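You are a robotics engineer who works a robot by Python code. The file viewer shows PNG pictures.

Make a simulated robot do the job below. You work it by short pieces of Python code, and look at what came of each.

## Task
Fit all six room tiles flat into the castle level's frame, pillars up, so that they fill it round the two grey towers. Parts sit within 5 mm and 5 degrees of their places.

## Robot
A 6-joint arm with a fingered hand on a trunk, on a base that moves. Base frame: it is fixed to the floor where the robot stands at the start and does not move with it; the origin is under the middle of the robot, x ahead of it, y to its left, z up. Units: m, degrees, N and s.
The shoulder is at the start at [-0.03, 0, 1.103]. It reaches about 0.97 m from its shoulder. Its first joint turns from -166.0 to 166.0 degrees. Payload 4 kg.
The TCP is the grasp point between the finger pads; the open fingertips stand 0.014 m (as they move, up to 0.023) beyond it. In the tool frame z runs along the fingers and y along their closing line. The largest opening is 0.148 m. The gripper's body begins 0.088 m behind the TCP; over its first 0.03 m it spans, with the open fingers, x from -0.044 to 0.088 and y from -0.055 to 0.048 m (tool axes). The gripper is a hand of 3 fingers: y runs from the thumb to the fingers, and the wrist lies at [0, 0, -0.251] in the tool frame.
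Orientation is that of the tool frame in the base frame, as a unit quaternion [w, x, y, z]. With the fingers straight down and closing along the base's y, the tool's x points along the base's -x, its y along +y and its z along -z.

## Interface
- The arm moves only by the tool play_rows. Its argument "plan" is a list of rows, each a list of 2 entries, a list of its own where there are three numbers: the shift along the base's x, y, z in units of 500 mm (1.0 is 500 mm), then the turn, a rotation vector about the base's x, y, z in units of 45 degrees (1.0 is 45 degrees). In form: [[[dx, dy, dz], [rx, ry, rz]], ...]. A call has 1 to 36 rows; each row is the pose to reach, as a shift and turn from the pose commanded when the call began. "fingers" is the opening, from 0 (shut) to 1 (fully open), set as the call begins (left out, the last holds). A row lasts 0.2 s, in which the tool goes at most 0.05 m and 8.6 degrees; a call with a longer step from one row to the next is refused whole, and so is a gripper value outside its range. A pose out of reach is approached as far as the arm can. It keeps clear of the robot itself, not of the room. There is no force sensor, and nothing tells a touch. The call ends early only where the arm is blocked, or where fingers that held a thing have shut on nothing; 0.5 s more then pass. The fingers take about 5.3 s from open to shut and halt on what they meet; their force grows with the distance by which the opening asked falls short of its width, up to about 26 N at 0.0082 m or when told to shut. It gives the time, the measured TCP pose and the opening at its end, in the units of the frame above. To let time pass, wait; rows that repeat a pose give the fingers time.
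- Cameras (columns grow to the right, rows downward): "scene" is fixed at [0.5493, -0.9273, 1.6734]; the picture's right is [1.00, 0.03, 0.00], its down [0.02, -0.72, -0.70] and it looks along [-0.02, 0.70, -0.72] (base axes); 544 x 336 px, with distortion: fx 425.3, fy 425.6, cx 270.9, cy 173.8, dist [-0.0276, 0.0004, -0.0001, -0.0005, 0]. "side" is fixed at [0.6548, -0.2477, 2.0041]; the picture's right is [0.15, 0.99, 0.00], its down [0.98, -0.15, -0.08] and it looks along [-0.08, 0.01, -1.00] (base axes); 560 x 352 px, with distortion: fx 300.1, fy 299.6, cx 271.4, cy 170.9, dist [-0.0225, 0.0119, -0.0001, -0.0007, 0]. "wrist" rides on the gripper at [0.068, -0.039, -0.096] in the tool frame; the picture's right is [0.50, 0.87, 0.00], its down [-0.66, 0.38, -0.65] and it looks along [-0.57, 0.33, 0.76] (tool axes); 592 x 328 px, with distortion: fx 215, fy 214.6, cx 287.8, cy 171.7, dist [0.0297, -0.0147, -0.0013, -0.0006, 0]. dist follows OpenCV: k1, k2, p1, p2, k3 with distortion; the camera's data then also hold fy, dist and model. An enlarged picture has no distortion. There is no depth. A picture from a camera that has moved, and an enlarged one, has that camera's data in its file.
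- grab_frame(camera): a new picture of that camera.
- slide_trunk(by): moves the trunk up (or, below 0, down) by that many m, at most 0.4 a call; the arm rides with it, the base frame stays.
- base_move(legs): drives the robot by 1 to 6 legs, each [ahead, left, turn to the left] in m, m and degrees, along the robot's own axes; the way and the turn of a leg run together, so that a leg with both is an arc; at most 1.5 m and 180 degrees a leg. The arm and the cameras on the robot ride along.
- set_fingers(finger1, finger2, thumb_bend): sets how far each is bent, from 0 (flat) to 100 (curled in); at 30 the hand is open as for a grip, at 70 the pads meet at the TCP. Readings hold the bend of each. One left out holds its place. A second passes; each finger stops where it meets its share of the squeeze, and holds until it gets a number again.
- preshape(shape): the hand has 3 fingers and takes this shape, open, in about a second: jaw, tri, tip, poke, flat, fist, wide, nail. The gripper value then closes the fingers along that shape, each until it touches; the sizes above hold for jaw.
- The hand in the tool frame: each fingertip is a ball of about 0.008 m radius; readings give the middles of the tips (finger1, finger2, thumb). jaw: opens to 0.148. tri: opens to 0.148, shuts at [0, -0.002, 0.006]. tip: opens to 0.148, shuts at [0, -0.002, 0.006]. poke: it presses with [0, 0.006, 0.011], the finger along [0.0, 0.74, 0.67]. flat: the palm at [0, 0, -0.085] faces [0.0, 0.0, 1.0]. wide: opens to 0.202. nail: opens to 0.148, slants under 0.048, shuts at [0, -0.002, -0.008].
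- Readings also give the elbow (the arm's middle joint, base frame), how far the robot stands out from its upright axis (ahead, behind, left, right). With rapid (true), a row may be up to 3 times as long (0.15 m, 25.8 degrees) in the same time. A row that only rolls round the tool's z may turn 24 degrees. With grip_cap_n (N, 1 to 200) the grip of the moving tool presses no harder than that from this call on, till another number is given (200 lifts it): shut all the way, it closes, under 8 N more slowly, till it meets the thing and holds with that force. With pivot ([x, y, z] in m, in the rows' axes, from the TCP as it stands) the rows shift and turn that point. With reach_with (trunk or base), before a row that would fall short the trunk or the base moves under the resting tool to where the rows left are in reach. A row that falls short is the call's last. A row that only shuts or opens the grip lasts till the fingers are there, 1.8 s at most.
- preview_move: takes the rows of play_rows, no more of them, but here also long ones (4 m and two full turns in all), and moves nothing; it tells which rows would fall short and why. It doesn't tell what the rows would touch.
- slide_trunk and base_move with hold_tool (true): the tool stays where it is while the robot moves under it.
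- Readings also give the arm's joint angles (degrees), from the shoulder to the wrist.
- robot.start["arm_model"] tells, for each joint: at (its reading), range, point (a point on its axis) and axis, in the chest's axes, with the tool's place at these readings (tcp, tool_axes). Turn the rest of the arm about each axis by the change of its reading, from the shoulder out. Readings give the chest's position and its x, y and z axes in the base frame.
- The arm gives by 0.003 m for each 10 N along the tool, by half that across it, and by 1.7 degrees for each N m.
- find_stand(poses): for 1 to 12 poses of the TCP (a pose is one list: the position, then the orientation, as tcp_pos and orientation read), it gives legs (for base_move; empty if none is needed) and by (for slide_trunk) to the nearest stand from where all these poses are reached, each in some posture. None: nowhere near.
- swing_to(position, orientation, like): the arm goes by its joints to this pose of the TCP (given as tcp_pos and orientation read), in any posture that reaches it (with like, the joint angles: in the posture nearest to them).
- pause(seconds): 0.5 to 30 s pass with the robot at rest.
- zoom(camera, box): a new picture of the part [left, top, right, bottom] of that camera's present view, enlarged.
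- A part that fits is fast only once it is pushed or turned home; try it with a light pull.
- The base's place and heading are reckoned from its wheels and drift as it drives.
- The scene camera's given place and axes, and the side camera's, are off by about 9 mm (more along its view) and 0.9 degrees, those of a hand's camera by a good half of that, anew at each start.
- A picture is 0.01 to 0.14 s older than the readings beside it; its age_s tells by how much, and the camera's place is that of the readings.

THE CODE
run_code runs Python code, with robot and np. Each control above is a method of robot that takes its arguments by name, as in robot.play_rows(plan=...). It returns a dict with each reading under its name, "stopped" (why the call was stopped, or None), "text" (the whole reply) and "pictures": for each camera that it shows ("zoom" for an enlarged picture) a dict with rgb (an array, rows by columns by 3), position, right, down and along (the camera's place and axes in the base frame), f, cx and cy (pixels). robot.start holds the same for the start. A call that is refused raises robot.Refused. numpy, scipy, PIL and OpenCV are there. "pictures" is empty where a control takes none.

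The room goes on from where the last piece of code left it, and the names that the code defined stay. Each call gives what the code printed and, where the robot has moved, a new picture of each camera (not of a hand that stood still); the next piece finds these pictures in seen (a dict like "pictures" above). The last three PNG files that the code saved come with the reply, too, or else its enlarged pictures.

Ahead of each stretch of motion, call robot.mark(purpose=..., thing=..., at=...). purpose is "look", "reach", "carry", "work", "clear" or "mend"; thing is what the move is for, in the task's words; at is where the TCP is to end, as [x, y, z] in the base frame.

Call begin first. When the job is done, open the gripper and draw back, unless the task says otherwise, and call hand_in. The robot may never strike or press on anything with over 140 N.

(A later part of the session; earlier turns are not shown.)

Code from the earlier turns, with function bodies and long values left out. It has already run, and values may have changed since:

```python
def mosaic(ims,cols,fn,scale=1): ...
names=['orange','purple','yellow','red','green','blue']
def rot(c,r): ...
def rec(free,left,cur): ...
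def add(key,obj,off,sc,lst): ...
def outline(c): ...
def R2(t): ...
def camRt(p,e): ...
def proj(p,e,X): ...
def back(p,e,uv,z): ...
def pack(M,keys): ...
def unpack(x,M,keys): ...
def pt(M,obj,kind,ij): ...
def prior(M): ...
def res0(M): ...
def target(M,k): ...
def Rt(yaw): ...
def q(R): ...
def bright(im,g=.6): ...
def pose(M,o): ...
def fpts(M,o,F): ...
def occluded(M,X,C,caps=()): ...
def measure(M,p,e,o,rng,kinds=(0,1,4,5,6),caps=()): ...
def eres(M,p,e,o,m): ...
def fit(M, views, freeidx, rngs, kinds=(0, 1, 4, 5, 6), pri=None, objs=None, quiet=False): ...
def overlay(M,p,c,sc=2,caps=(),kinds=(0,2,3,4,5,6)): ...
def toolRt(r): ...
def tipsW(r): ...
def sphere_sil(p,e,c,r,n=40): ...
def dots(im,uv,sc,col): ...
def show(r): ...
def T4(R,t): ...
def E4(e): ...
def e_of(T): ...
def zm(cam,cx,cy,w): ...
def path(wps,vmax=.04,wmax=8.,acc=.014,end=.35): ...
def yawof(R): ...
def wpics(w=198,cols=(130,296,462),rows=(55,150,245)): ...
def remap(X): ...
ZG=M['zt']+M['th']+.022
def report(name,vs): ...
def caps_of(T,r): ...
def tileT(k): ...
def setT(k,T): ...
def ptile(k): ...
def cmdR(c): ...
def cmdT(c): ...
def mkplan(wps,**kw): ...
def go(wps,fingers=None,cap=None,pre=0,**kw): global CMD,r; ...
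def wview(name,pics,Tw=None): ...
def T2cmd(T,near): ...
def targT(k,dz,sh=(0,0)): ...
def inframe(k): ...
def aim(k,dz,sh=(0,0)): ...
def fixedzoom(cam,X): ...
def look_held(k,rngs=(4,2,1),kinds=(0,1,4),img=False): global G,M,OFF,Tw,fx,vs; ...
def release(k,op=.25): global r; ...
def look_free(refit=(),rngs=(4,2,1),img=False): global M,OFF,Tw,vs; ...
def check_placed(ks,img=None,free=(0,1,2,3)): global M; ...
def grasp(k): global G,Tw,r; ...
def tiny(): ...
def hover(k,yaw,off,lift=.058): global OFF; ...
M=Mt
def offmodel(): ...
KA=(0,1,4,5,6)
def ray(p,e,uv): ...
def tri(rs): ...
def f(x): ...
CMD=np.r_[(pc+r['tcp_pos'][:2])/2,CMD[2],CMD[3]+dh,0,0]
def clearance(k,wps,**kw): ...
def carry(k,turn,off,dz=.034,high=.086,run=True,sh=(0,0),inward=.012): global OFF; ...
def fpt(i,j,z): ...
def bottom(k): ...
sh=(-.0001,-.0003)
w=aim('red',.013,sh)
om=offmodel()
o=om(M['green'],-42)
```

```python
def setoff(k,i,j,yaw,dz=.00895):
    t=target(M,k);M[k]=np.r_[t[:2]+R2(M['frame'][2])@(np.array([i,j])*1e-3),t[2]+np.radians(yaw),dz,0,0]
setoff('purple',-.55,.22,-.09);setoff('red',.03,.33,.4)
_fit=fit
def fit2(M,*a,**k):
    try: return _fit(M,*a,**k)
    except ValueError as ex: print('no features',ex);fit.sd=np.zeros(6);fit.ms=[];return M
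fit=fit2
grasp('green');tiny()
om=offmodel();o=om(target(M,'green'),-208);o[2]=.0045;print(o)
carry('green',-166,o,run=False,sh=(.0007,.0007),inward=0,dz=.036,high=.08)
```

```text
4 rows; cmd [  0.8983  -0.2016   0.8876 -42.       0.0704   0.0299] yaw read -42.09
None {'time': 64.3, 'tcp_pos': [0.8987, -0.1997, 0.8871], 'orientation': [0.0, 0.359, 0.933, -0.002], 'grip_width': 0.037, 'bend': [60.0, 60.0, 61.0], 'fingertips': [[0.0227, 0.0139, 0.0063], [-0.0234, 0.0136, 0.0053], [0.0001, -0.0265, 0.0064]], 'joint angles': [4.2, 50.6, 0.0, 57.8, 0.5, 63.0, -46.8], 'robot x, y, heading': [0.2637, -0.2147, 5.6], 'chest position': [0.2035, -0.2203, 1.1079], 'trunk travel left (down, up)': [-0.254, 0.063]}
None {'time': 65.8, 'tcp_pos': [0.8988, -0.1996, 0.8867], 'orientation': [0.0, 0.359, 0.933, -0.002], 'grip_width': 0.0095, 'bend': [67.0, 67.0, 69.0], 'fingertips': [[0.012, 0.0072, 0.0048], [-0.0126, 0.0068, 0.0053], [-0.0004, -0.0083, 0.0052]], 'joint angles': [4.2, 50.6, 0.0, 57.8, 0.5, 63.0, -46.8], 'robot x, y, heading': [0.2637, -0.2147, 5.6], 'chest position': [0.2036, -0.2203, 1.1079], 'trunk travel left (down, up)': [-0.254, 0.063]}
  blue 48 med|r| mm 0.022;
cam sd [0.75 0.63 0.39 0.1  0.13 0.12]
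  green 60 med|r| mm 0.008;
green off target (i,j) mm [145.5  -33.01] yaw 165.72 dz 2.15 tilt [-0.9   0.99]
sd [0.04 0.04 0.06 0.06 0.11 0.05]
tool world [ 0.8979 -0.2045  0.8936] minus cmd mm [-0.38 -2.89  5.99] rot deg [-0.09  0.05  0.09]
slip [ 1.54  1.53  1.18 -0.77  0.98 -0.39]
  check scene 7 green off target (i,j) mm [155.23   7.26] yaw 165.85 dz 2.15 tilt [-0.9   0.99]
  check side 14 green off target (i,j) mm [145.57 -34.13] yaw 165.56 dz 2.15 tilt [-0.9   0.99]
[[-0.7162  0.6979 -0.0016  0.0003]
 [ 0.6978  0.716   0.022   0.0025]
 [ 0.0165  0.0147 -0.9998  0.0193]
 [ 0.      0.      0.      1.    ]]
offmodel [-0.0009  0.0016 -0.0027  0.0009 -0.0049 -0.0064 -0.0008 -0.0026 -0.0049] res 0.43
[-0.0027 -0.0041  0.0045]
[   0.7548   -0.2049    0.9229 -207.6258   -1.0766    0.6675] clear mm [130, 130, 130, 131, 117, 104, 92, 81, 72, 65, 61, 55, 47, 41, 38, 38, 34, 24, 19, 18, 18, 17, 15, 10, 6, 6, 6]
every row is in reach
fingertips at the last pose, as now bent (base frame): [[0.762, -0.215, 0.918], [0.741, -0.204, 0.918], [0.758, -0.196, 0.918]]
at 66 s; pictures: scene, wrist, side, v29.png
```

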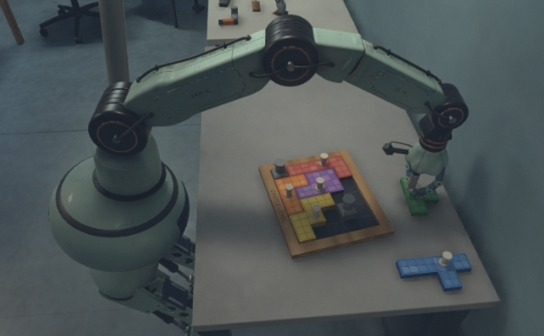

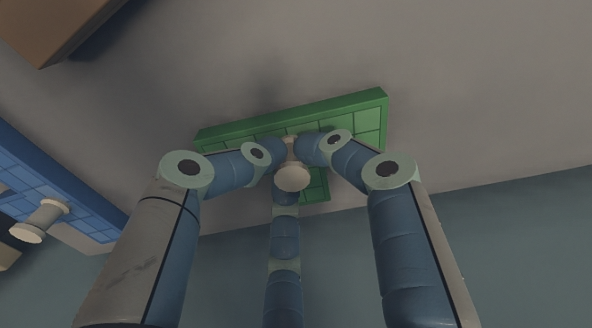

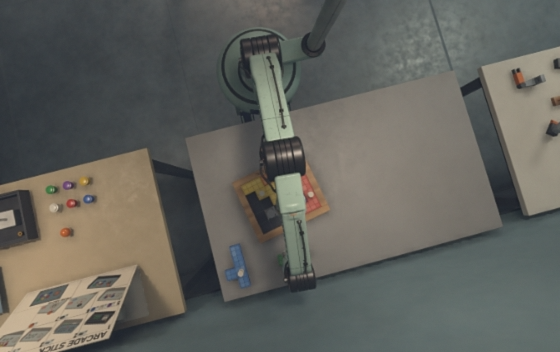

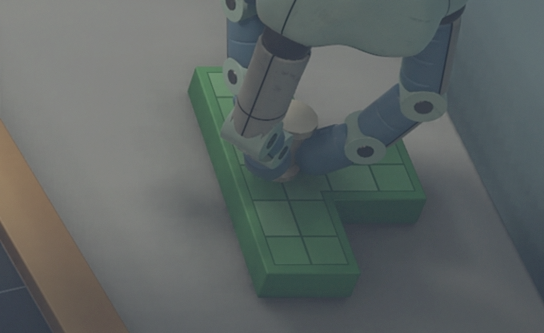

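```python
carry('green',-166,o,sh=(.0007,.0007),inward=0,dz=.037,high=.082);look_held('green',img=True,kinds=KA,rngs=(5,2.5,1))
```

```text
[   0.7548   -0.2049    0.9239 -207.6258   -1.0766    0.6675] clear mm [130, 130, 130, 131, 118, 105, 93, 82, 73, 66, 61, 56, 48, 42, 39, 39, 36, 26, 21, 20, 20, 19, 17, 11, 6, 6, 6]
27 rows; cmd [   0.7548   -0.2049    0.9239 -207.6258   -1.0766    0.6675] yaw read 152.35
None {'time': 71.7, 'tcp_pos': [0.7552, -0.2028, 0.9241], 'orientation': [0.01, 0.971, -0.239, -0.006], 'grip_width': 0.0095, 'bend': [67.0, 67.0, 69.0], 'fingertips': [[0.0109, 0.0074, 0.0053], [-0.0126, 0.0068, 0.0053], [-0.0004, -0.0083, 0.0052]], 'joint angles': [3.8, 27.0, 0.0, 97.8, -0.4, 47.3, 119.8], 'robot x, y, heading': [0.2637, -0.2147, 5.6], 'chest position': [0.2036, -0.2202, 1.1079], 'trunk travel left (down, up)': [-0.254, 0.063]}
  orange 84 med|r| mm 0.114;  purple 40 med|r| mm 0.089;  yellow 47 med|r| mm 0.081;  red 65 med|r| mm 0.067;  frame 100 med|r| mm 0.091;
cam sd [0.08 0.05 0.03 0.01 0.02 0.01]
  green 57 med|r| mm 0.010;
green off target (i,j) mm [1.59 0.55] yaw -0.09 dz 37.79 tilt [0.44 0.29]
sd [0.04 0.06 0.07 0.06 0.13 0.07]
tool world [ 0.753  -0.2089  0.9291] minus cmd mm [-1.72 -3.95  5.26] rot deg [ 0.16  0.15 -0.03]
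slip [ 0.05  0.04  0.03 -0.31 -0.06 -0.07]
  check scene 67 green off target (i,j) mm [2.32 0.78] yaw -0.01 dz 37.79 tilt [0.44 0.29]
  check side 25 green off target (i,j) mm [2.08 0.53] yaw -0.01 dz 37.79 tilt [0.44 0.29]
at 72 s; pictures: scene, wrist, side, w29.png
```

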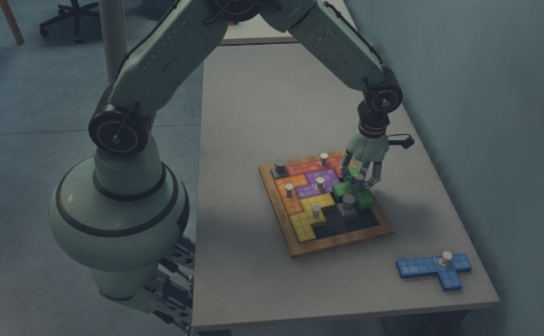

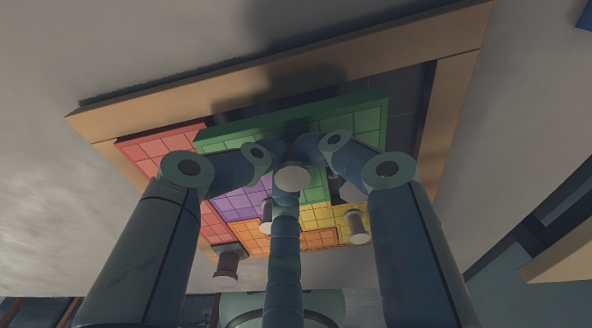

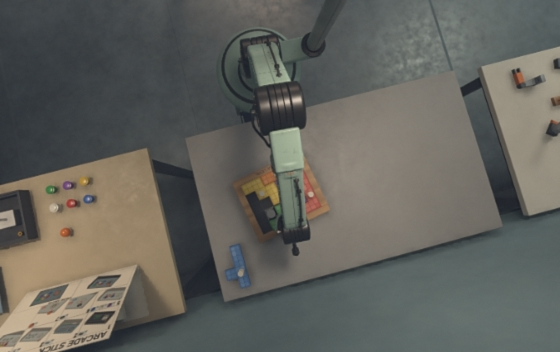

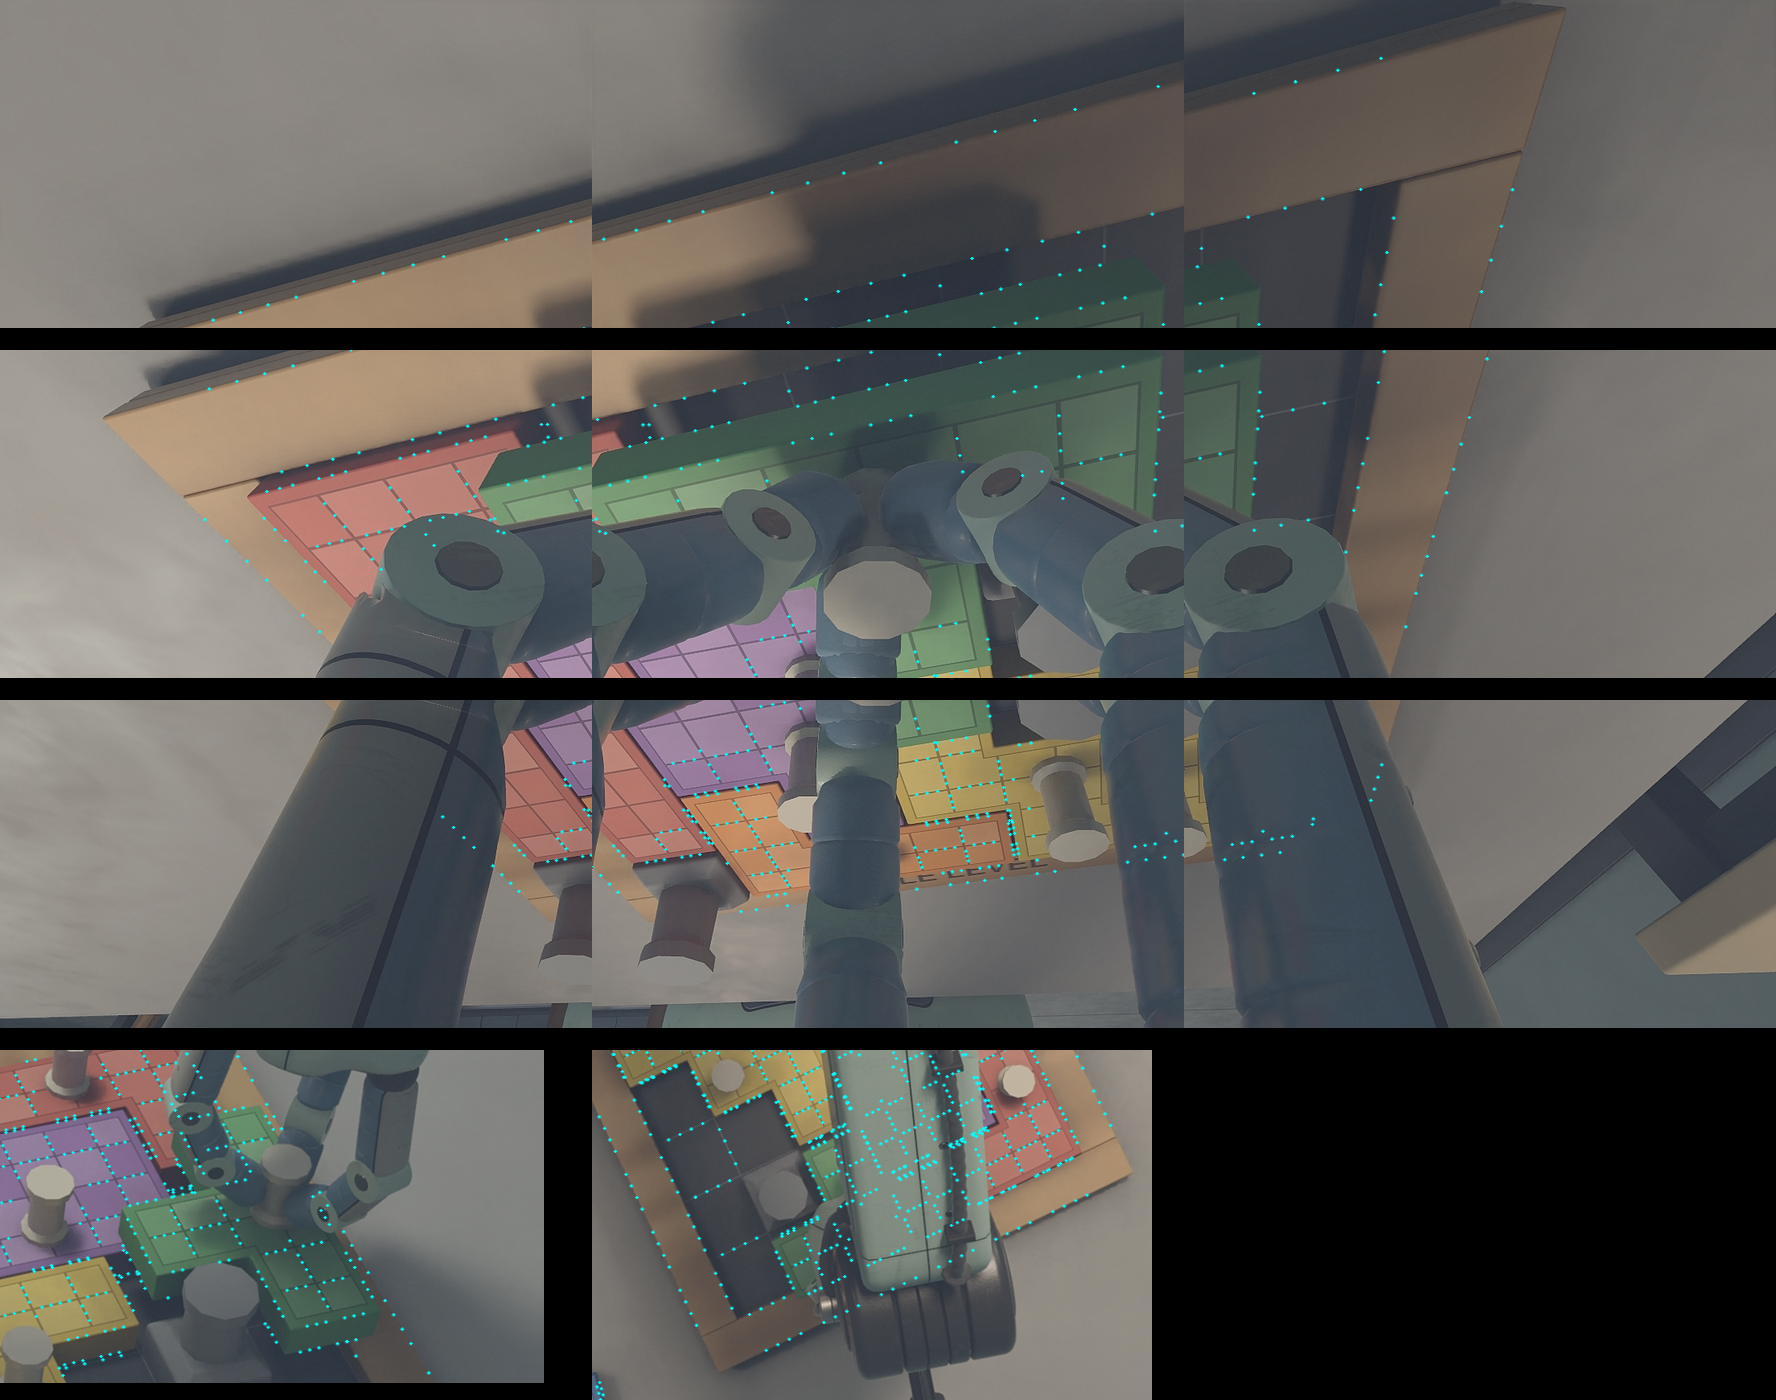

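```python
sh=(.0003,.0003)
go([aim('green',.033,sh),aim('green',.0208,sh)],vmax=.005,acc=.005)
look_held('green',rngs=(2.5,1),kinds=KA);print(bottom('green'));tiny()
```

```text
5 rows; cmd [   0.7535   -0.2054    0.9069 -207.5363   -1.5186    0.375 ] yaw read 152.45
None {'time': 73.2, 'tcp_pos': [0.7538, -0.2042, 0.9065], 'orientation': [0.013, 0.971, -0.238, 0.001], 'grip_width': 0.0095, 'bend': [68.0, 67.0, 69.0], 'fingertips': [[0.0109, 0.0074, 0.0053], [-0.0126, 0.0068, 0.0053], [-0.0004, -0.0083, 0.0052]], 'joint angles': [3.6, 28.2, 0.0, 99.1, -1.2, 44.3, 120.5], 'robot x, y, heading': [0.2637, -0.2147, 5.6], 'chest position': [0.2036, -0.2203, 1.1079], 'trunk travel left (down, up)': [-0.254, 0.063]}
  orange 83 med|r| mm 0.113;  purple 61 med|r| mm 0.132;  yellow 58 med|r| mm 0.065;  red 61 med|r| mm 0.089;  frame 92 med|r| mm 0.085;
cam sd [0.07 0.04 0.02 0.01 0.02 0.01]
  green 52 med|r| mm 0.011;
green off target (i,j) mm [-0.05 -0.17] yaw 0.25 dz 20.80 tilt [-0.27 -0.27]
sd [0.04 0.07 0.08 0.07 0.14 0.09]
tool world [ 0.7515 -0.2098  0.9121] minus cmd mm [-2.05 -4.43  5.23] rot deg [ 0.11 -0.1  -0.11]
slip [-0.04  0.06  0.03  0.22 -0.04  0.34]
  check scene 57 green off target (i,j) mm [0.72 0.14] yaw 0.35 dz 20.80 tilt [-0.27 -0.27]
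  check side 29 green off target (i,j) mm [ 0.4  -0.16] yaw 0.34 dz 20.80 tilt [-0.27 -0.27]
[ 0.     -0.0003]
at 73 s; pictures: scene, wrist, side, v31.png
```

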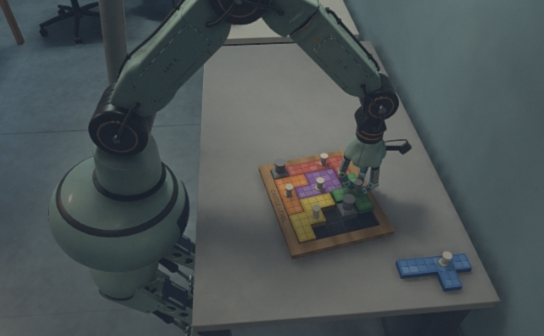

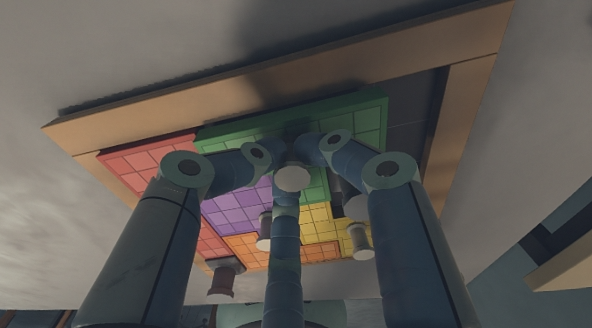

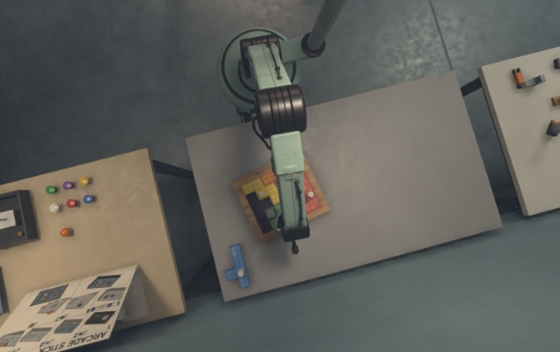

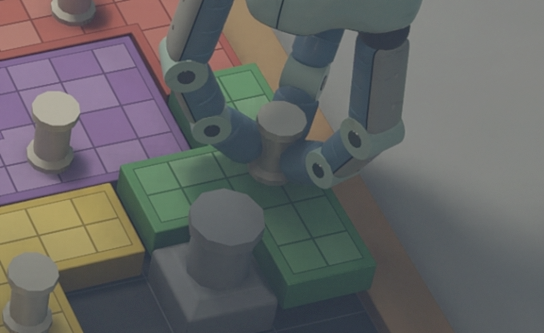

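```python
sh=(-.00025,.0004)
go([aim('green',.0185,sh),aim('green',.0086,sh)],vmax=.004,acc=.004)
look_held('green',rngs=(2.5,1),kinds=KA);print(bottom('green'));tiny()
```

```text
5 rows; cmd [   0.7533   -0.205     0.8947 -207.7855   -1.246     0.6461] yaw read 152.35
None {'time': 74.4, 'tcp_pos': [0.754, -0.2034, 0.8939], 'orientation': [0.013, 0.971, -0.239, -0.004], 'grip_width': 0.0095, 'bend': [68.0, 67.0, 69.0], 'fingertips': [[0.0106, 0.0084, 0.005], [-0.0122, 0.0071, 0.0054], [-0.0004, -0.0083, 0.0052]], 'joint angles': [3.5, 29.7, 0.0, 98.9, -1.2, 43.6, 120.6], 'robot x, y, heading': [0.2637, -0.2147, 5.6], 'chest position': [0.2035, -0.2202, 1.1079], 'trunk travel left (down, up)': [-0.254, 0.063]}
  orange 81 med|r| mm 0.086;  purple 61 med|r| mm 0.053;  yellow 60 med|r| mm 0.032;  red 50 med|r| mm 0.041;  frame 95 med|r| mm 0.285;
cam sd [0.08 0.04 0.03 0.01 0.02 0.01]
  green 53 med|r| mm 0.009;
green off target (i,j) mm [0.39 0.74] yaw -0.19 dz 8.60 tilt [0.19 0.17]
sd [0.04 0.07 0.09 0.05 0.15 0.08]
tool world [ 0.7519 -0.2088  0.8998] minus cmd mm [-1.33 -3.75  5.1 ] rot deg [-0.2   0.19  0.2 ]
slip [ 0.14  0.02  0.11 -0.45  0.25 -0.51]
  check scene 57 green off target (i,j) mm [0.74 1.15] yaw 0.05 dz 8.60 tilt [0.19 0.17]
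  check side 29 green off target (i,j) mm [0.29 0.8 ] yaw -0.02 dz 8.60 tilt [0.19 0.17]
[0.0004 0.0008]
at 74 s; pictures: scene, wrist, side, v32.png
```

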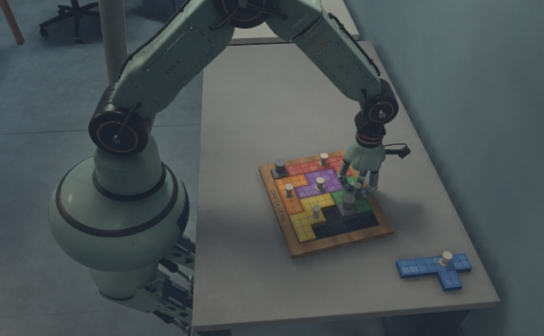

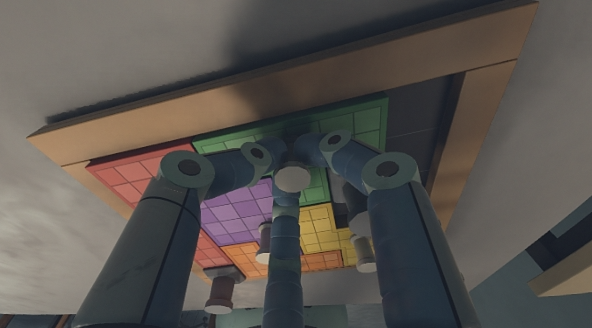

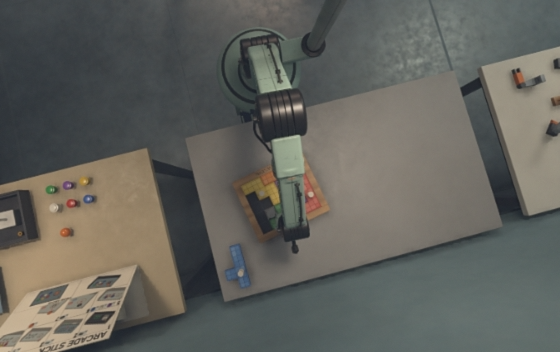

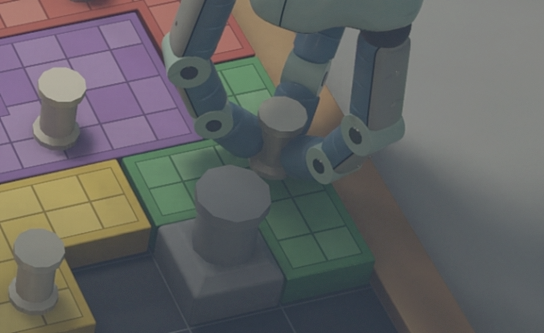

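```python
om=offmodel();o=om(M['blue'],-233);o[2]=.0055
g=np.r_[np.r_[M['blue'][:2],ZG]-o,-233,0,0];up=CMD+[0,0,.055,0,0,0];over=g.copy();over[2]=up[2]
pv=robot.preview_move(plan=mkplan([up,over,g],vmax=.038,acc=.012)[0])['text'];print(g,pv)
if pv.startswith('every row'):
    release('green')
    hover('blue',-233.,o,lift=.055)
    for k in names[:5]:M[k][3]=.00895
    check_placed(['green','red','purple','yellow','orange'],'p5.png',free=(0,1,2))
    look_free(rngs=(5,2.5,1),img=True)
```

```text
offmodel [-0.0008  0.0015 -0.0032  0.0009 -0.0049 -0.0069 -0.0004 -0.0027 -0.0042] res 0.45
[   0.9234   -0.3999    0.8886 -233.        0.        0.    ] every row is in reach
fingertips at the last pose, as now bent (base frame): [[0.923, -0.412, 0.883], [0.91, -0.393, 0.883], [0.93, -0.393, 0.883]]
None {'time': 75.7, 'tcp_pos': [0.7534, -0.2027, 0.8936], 'orientation': [0.013, 0.971, -0.239, -0.004], 'grip_width': 0.0382, 'bend': [60.0, 60.0, 60.0], 'fingertips': [[0.0236, 0.0138, 0.0046], [-0.023, 0.0142, 0.0046], [-0.0001, -0.0269, 0.0065]], 'joint angles': [3.5, 29.8, 0.0, 98.9, -1.2, 43.5, 120.7], 'robot x, y, heading': [0.2637, -0.2147, 5.6], 'chest position': [0.2036, -0.2203, 1.1079], 'trunk travel left (down, up)': [-0.254, 0.063]}
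12 rows; cmd [   0.9234   -0.3999    0.9236 -233.        0.        0.    ] yaw read 127.02
None {'time': 78.5, 'tcp_pos': [0.9227, -0.3998, 0.9234], 'orientation': [-0.001, 0.895, -0.446, 0.0], 'grip_width': 0.0378, 'bend': [60.0, 60.0, 60.0], 'fingertips': [[0.0236, 0.0138, 0.0046], [-0.023, 0.0142, 0.0046], [-0.0001, -0.0269, 0.0065]], 'joint angles': [21.0, 62.9, 0.0, 27.6, 3.3, 81.4, 127.3], 'robot x, y, heading': [0.2637, -0.2147, 5.6], 'chest position': [0.2036, -0.2203, 1.1079], 'trunk travel left (down, up)': [-0.254, 0.063]}
  orange 753 med|r| mm 0.041;  purple 1116 med|r| mm 0.054;  yellow 715 med|r| mm 0.050;  red 840 med|r| mm 0.076;  green 620 med|r| mm 0.048;  frame 451 med|r| mm 0.192;
green off target (i,j) mm [0.45 0.85] yaw -0.08 dz 8.95 tilt [0. 0.]
red off target (i,j) mm [0.03 0.41] yaw 0.40 dz 8.95 tilt [0. 0.]
purple off target (i,j) mm [-0.67  0.34] yaw -0.06 dz 8.95 tilt [0. 0.]
yellow off target (i,j) mm [0.1  0.49] yaw 0.64 dz 8.95 tilt [0. 0.]
orange off target (i,j) mm [-0.54  0.1 ] yaw 0.03 dz 8.95 tilt [0. 0.]
picture shifts (mrad) [array([0.  , 0.07]), array([-0.11,  0.24]), array([0.17, 0.02]), array([-0.13,  0.25]), array([0.09, 0.02]), array([-0.03,  0.27]), array([-0.04, -0.03]), array([-0.03,  0.25]), array([ 0.07, -0.04]), array([-0.19,  0.22])]
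  purple 82 med|r| mm 0.139;  yellow 55 med|r| mm 0.123;  red 33 med|r| mm 0.214;  green 129 med|r| mm 0.073;  blue 147 med|r| mm 0.046;  frame 10 med|r| mm 0.121;
cam sd [0.04 0.04 0.04 0.01 0.01 0.01]
tool world [ 0.9185 -0.4051  0.9292] minus cmd mm [-4.88 -5.17  5.6 ] rot deg [ 0.11 -0.01  0.06]
at 78 s; pictures: scene, wrist, side, p5.png, w32.png
```

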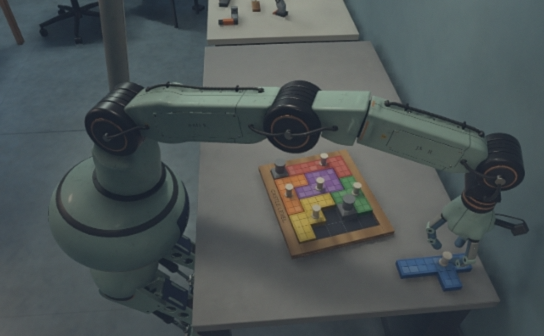

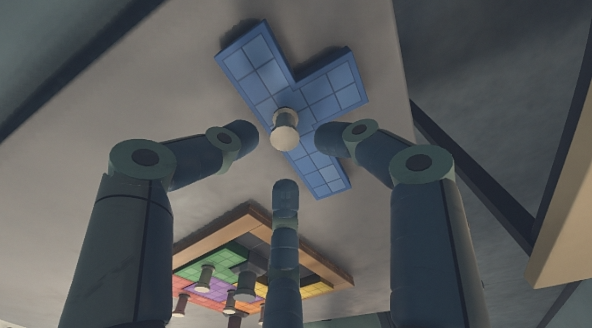

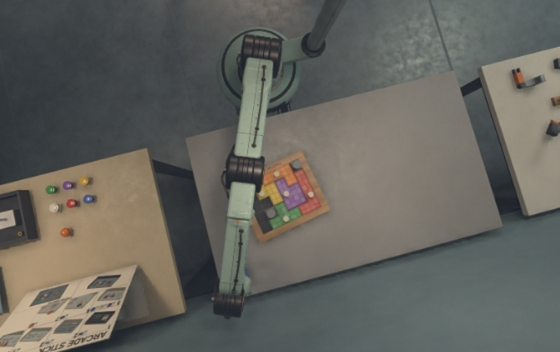

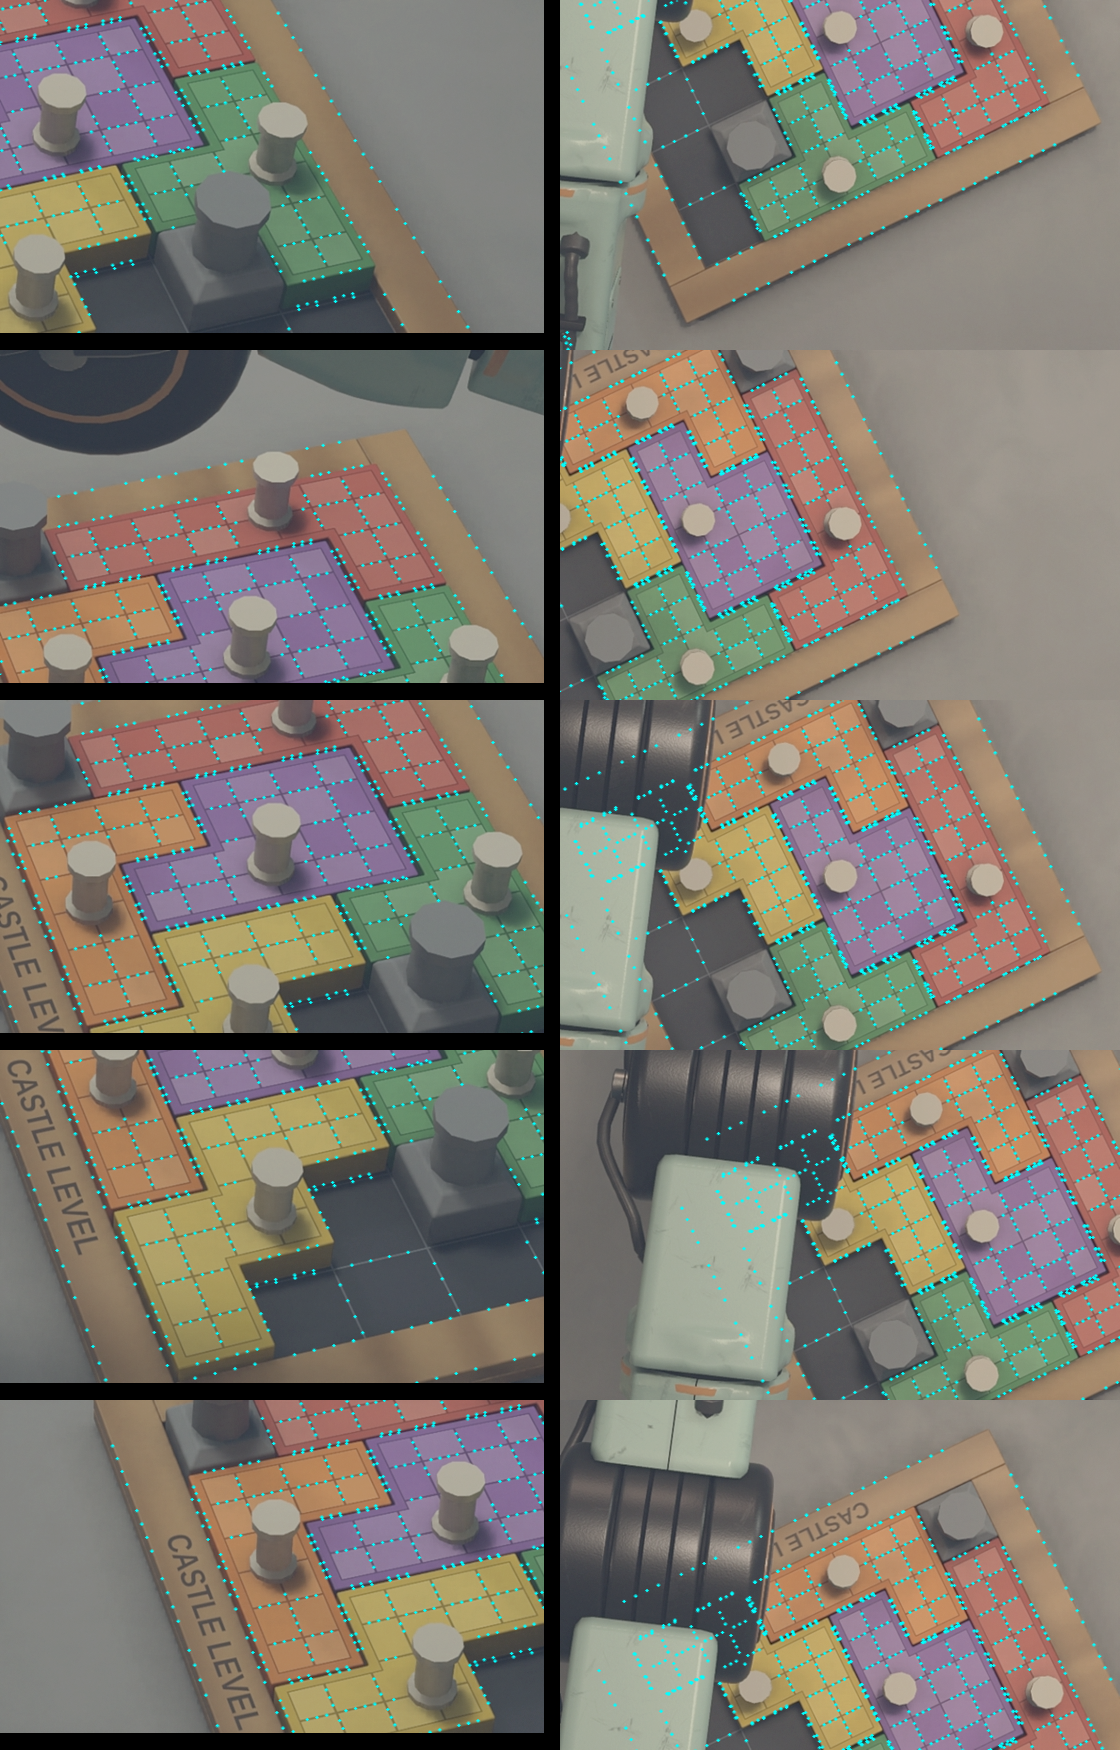

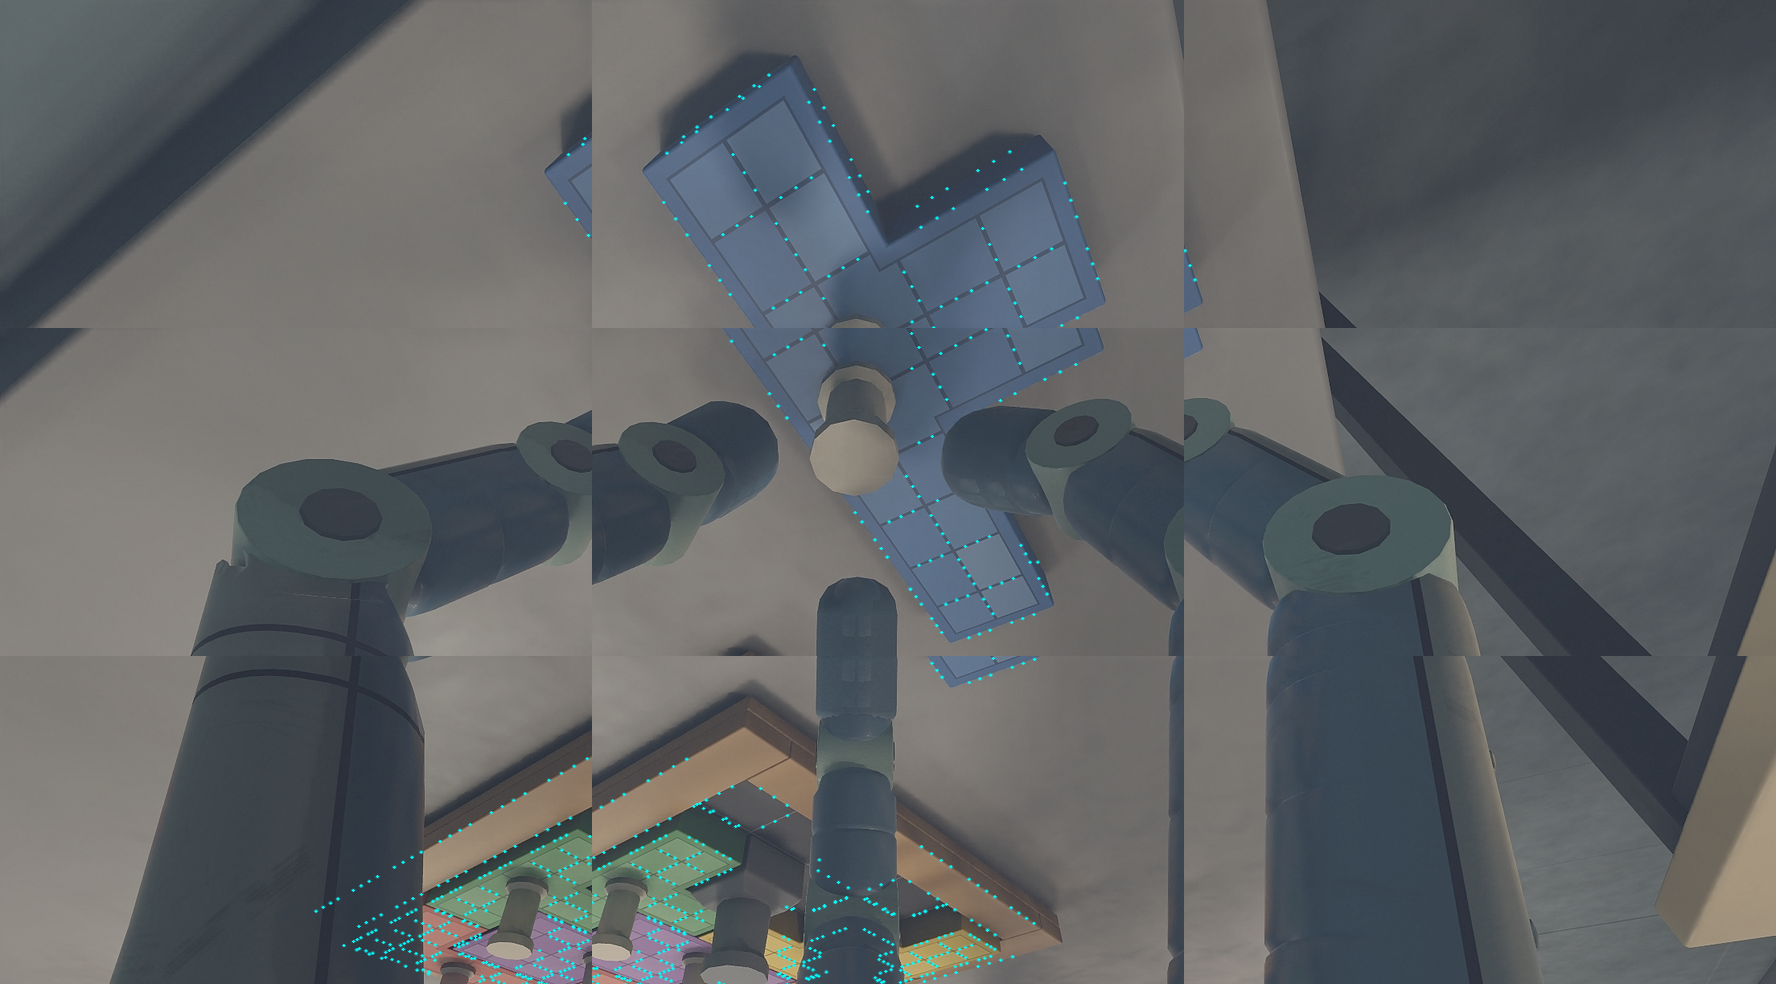

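```python
grasp('blue');tiny()
om=offmodel();o=om(target(M,'blue'),-43);o[2]=.0048;print(o)
carry('blue',190,o,run=False,sh=(0,-.0005),inward=.004,dz=.037,high=.084)
```

```text
4 rows; cmd [   0.9245   -0.3978    0.888  -233.       -0.0549    0.0073] yaw read 127.02
None {'time': 79.8, 'tcp_pos': [0.9242, -0.397, 0.8877], 'orientation': [-0.001, 0.895, -0.446, 0.0], 'grip_width': 0.0378, 'bend': [60.0, 60.0, 60.0], 'fingertips': [[0.0236, 0.0138, 0.0046], [-0.023, 0.0142, 0.0046], [-0.0001, -0.0269, 0.0065]], 'joint angles': [20.6, 64.5, 0.0, 30.3, 3.3, 77.1, 127.4], 'robot x, y, heading': [0.2637, -0.2147, 5.6], 'chest position': [0.2034, -0.2202, 1.1079], 'trunk travel left (down, up)': [-0.254, 0.063]}
None {'time': 81.4, 'tcp_pos': [0.9248, -0.3971, 0.8868], 'orientation': [-0.001, 0.895, -0.446, 0.0], 'grip_width': 0.0104, 'bend': [68.0, 68.0, 68.0], 'fingertips': [[0.0107, 0.0062, 0.0047], [-0.011, 0.0054, 0.0048], [-0.0003, -0.0098, 0.0053]], 'joint angles': [20.6, 64.6, 0.0, 30.0, 3.3, 77.2, 127.5], 'robot x, y, heading': [0.2637, -0.2147, 5.6], 'chest position': [0.2036, -0.2203, 1.1079], 'trunk travel left (down, up)': [-0.254, 0.063]}
  green 72 med|r| mm 0.043;  frame 5 med|r| mm 0.420;
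cam sd [0.77 0.4  0.96 0.1  0.14 0.09]
  blue 135 med|r| mm 0.026;
blue off target (i,j) mm [ 186.11 -150.4 ] yaw 171.45 dz 0.44 tilt [ 1.2  -0.39]
sd [0.02 0.02 0.02 0.04 0.07 0.03]
tool world [ 0.9187 -0.4023  0.892 ] minus cmd mm [-5.88 -4.49  4.01] rot deg [ 0.26 -0.   -0.03]
slip [-0.55 -0.21  1.04  0.88 -0.5   0.93]
  check scene 113 blue off target (i,j) mm [ 188.14 -150.51] yaw 171.52 dz 0.44 tilt [ 1.2  -0.39]
no features need at least one array to concatenate
  check side 0 blue off target (i,j) mm [ 186.11 -150.4 ] yaw 171.45 dz 0.44 tilt [ 1.2  -0.39]
[[ 0.4831 -0.8755  0.0097  0.0002]
 [-0.8755 -0.4829  0.0159  0.0009]
 [-0.0092 -0.0162 -0.9998  0.0195]
 [ 0.      0.      0.      1.    ]]
offmodel [-0.0008  0.0015 -0.003   0.0009 -0.0049 -0.0068 -0.0008 -0.0025 -0.0069] res 0.51
[-0.     -0.0019  0.0048]
[  0.6963  -0.3118   0.9237 -44.4812   1.0391  -0.2395] clear mm [150, 150, 149, 150, 156, 162, 164, 161, 154, 142, 126, 108, 91, 75, 61, 50, 42, 37, 30, 25, 25, 27, 22, 22, 22, 21, 13, 5, 5, 5]
every row is in reach
fingertips at the last pose, as now bent (base frame): [[0.693, -0.298, 0.919], [0.708, -0.313, 0.918], [0.689, -0.317, 0.918]]
at 81 s; pictures: scene, wrist, side, v34.png
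```

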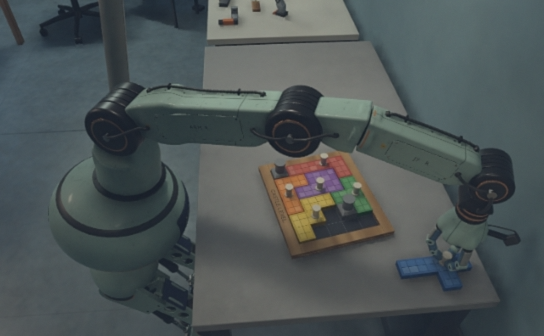

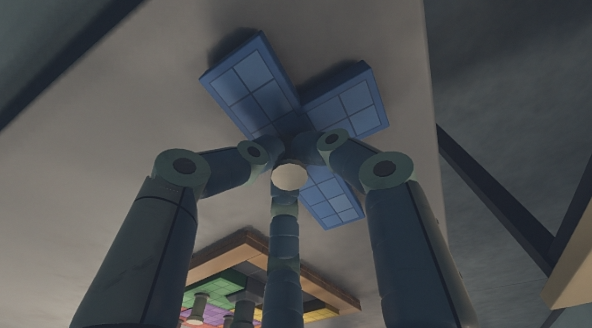

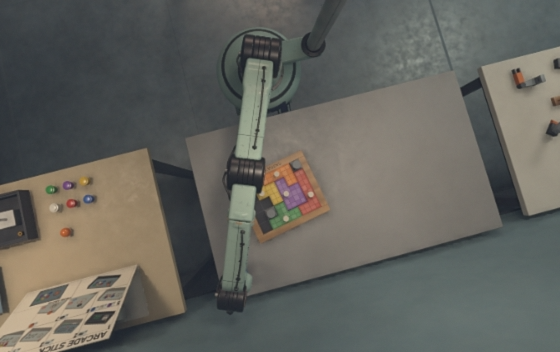

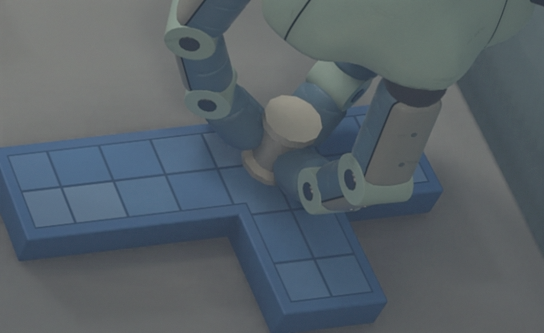

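```python
carry('blue',190,o,sh=(-.0008,-.0012),inward=.004,dz=.039,high=.085);look_held('blue',img=True,kinds=KA,rngs=(5,2.5,1));print(bottom('blue'))
```

```text
[  0.6958  -0.3127   0.9257 -44.4812   1.0391  -0.2395] clear mm [150, 150, 149, 150, 156, 162, 164, 162, 154, 142, 126, 109, 92, 76, 62, 51, 43, 38, 31, 26, 27, 28, 23, 23, 23, 22, 15, 6, 6, 6]
30 rows; cmd [  0.6958  -0.3127   0.9257 -44.4812   1.0391  -0.2395] yaw read -44.78
None {'time': 87.7, 'tcp_pos': [0.6951, -0.3103, 0.9254], 'orientation': [-0.002, 0.381, 0.925, 0.009], 'grip_width': 0.0108, 'bend': [68.0, 68.0, 68.0], 'fingertips': [[0.0112, 0.0072, 0.0044], [-0.0106, 0.0063, 0.0054], [0.0002, -0.009, 0.0042]], 'joint angles': [18.3, 21.0, 0.0, 109.3, 5.6, 41.6, -61.9], 'robot x, y, heading': [0.2637, -0.2147, 5.6], 'chest position': [0.2037, -0.2203, 1.1079], 'trunk travel left (down, up)': [-0.254, 0.063]}
  purple 60 med|r| mm 0.058;  yellow 89 med|r| mm 0.035;  red 30 med|r| mm 0.071;  green 85 med|r| mm 0.066;  frame 21 med|r| mm 0.099;
cam sd [0.04 0.08 0.05 0.03 0.01 0.01]
  blue 130 med|r| mm 0.022;
blue off target (i,j) mm [-0.77 -1.58] yaw -0.04 dz 40.19 tilt [-1.65  1.94]
sd [0.02 0.01 0.02 0.04 0.07 0.02]
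tool world [ 0.6959 -0.3149  0.9316] minus cmd mm [ 0.16 -2.25  5.88] rot deg [-0.12  0.26 -0.3 ]
slip [-0.03 -0.03  0.11  0.99 -2.05  0.26]
  check scene 90 blue off target (i,j) mm [-0.96 -1.34] yaw 0.12 dz 40.19 tilt [-1.65  1.94]
  check side 54 blue off target (i,j) mm [-1.06 -1.4 ] yaw -0.03 dz 40.19 tilt [-1.65  1.94]
[-0.0014 -0.0019]
at 88 s; pictures: scene, wrist, side, w34.png
```

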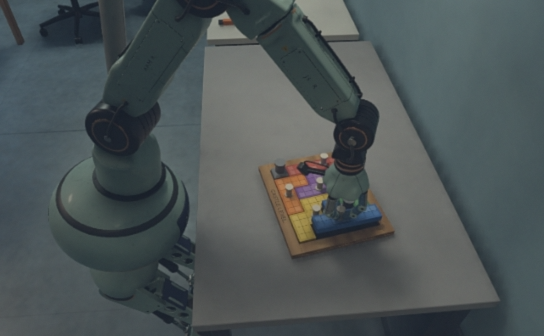

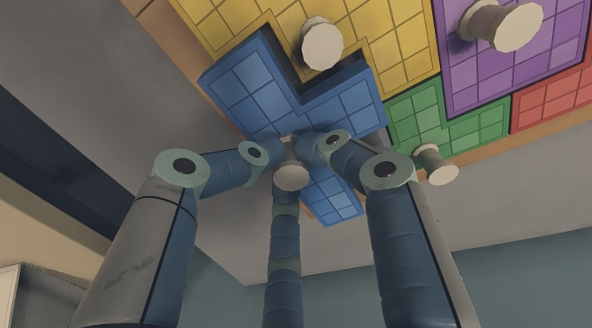

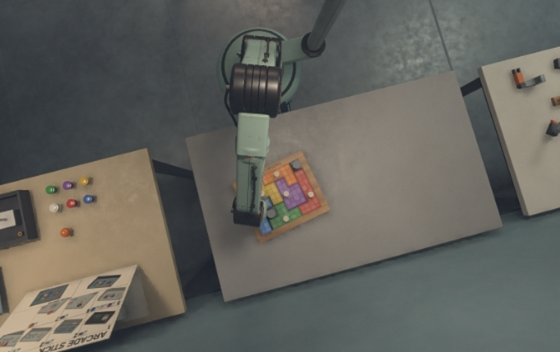

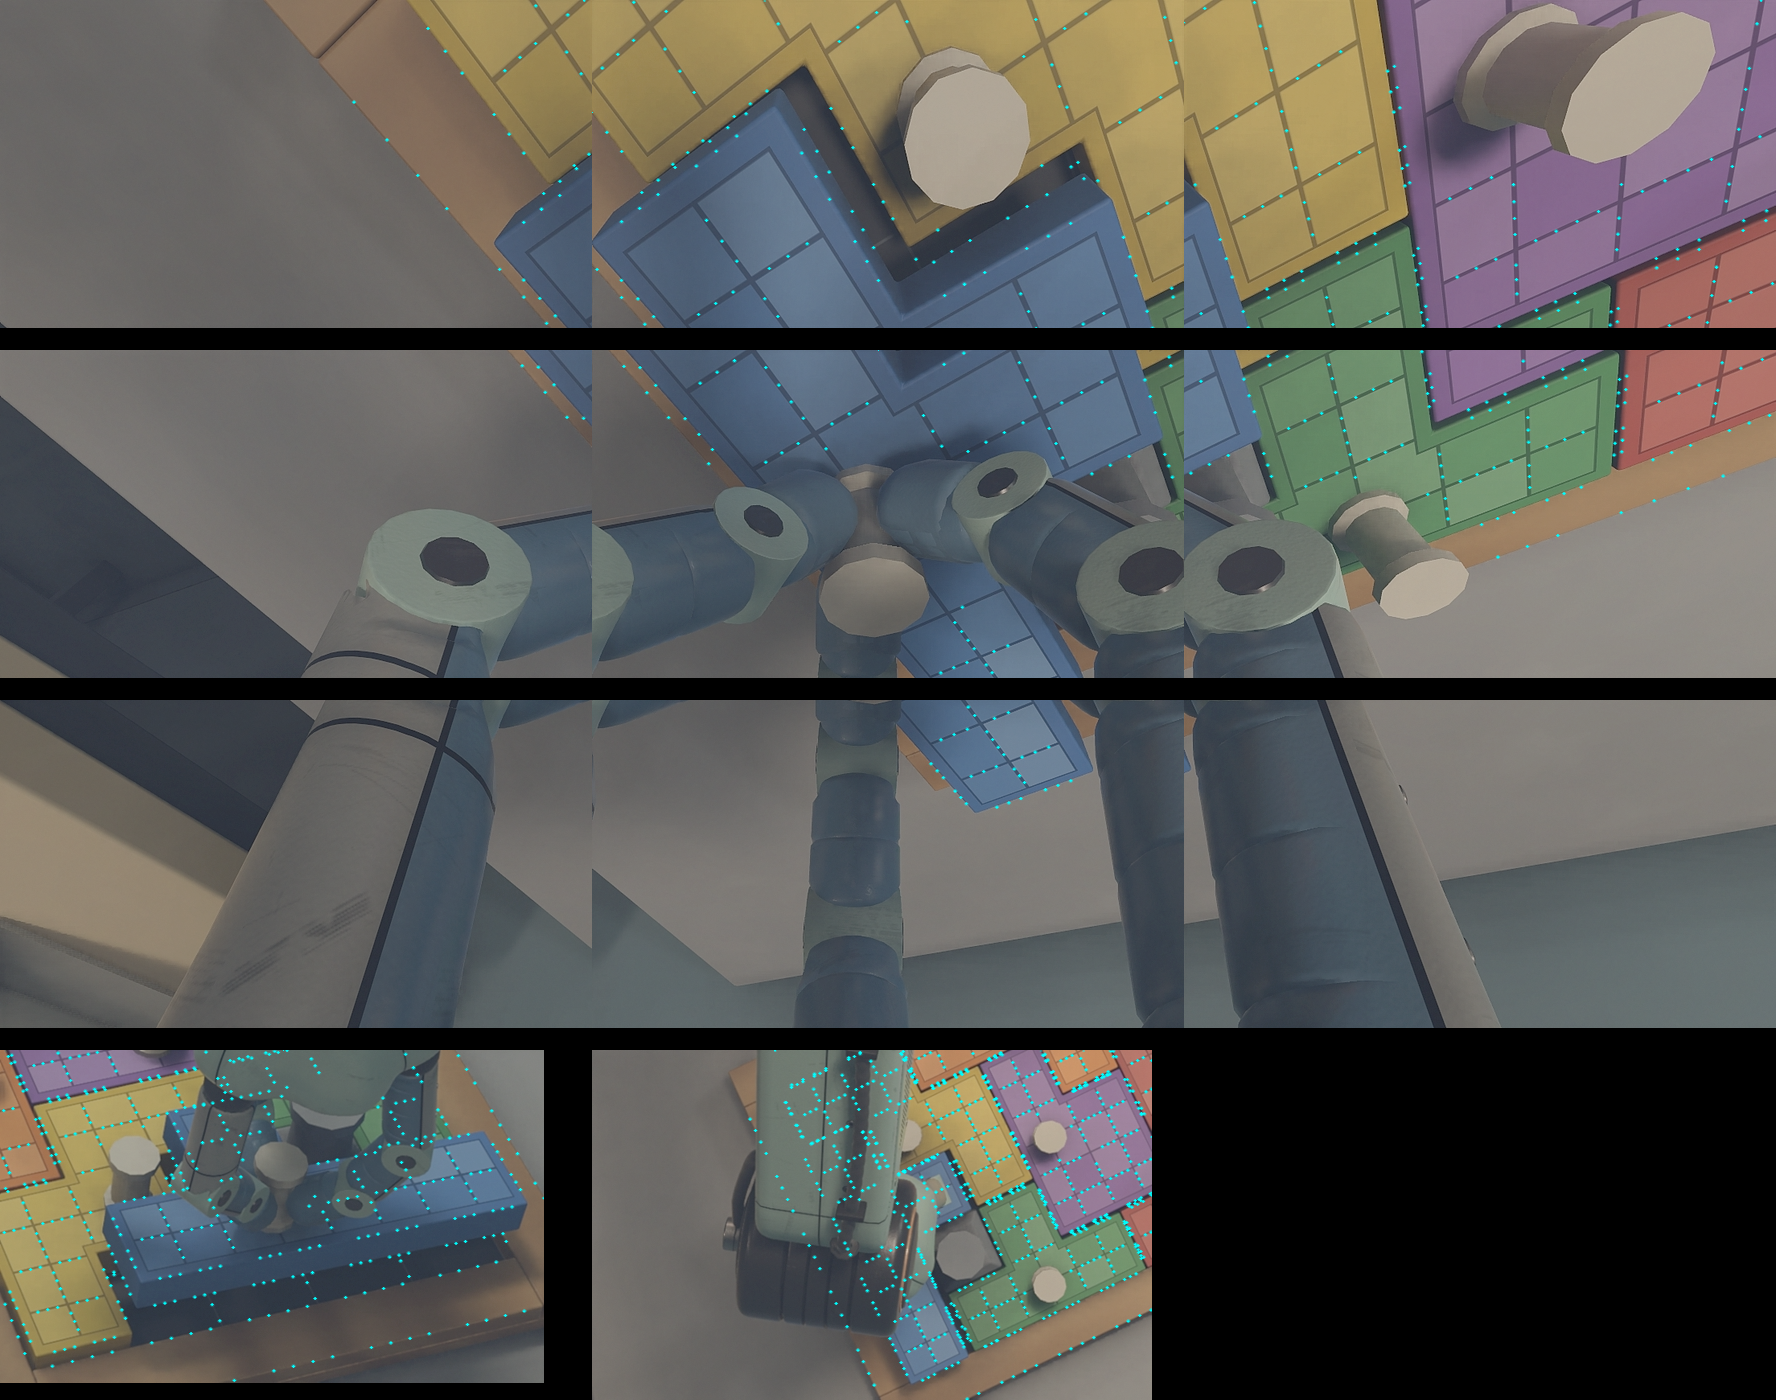

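```python
sh=(.0003,0)
go([aim('blue',.0300,sh)],vmax=.004,wmax=1.5,acc=.003)
look_held('blue',rngs=(2.5,1),kinds=KA);print(bottom('blue'));tiny()
```

```text
4 rows; cmd [  0.6957  -0.3114   0.9155 -44.4301   2.687   -2.1778] yaw read -44.83
None {'time': 88.7, 'tcp_pos': [0.6957, -0.3083, 0.9161], 'orientation': [0.008, 0.381, 0.924, 0.027], 'grip_width': 0.0108, 'bend': [68.0, 68.0, 68.0], 'fingertips': [[0.0112, 0.0072, 0.0044], [-0.0106, 0.0063, 0.0054], [0.0002, -0.009, 0.0042]], 'joint angles': [19.1, 21.3, 0.0, 111.2, 9.3, 38.1, -65.7], 'robot x, y, heading': [0.2637, -0.2147, 5.6], 'chest position': [0.2035, -0.2203, 1.1079], 'trunk travel left (down, up)': [-0.254, 0.063]}
  purple 54 med|r| mm 0.054;  yellow 85 med|r| mm 0.038;  red 29 med|r| mm 0.079;  green 82 med|r| mm 0.062;  frame 15 med|r| mm 0.094;
cam sd [0.04 0.07 0.05 0.03 0.01 0.01]
  blue 127 med|r| mm 0.022;
blue off target (i,j) mm [0.17 0.2 ] yaw -0.02 dz 30.13 tilt [-0.15 -0.03]
sd [0.02 0.01 0.02 0.04 0.06 0.02]
tool world [ 0.6957 -0.3135  0.9215] minus cmd mm [-0.04 -2.04  6.02] rot deg [-0.24  0.22 -0.34]
slip [ 0.01  0.    0.    0.01 -0.02  0.02]
  check scene 84 blue off target (i,j) mm [0.04 0.38] yaw 0.15 dz 30.13 tilt [-0.15 -0.03]
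  check side 61 blue off target (i,j) mm [-0.04  0.37] yaw -0.02 dz 30.13 tilt [-0.15 -0.03]
[0.0002 0.0002]
at 89 s; pictures: scene, wrist, side, v36.png
```

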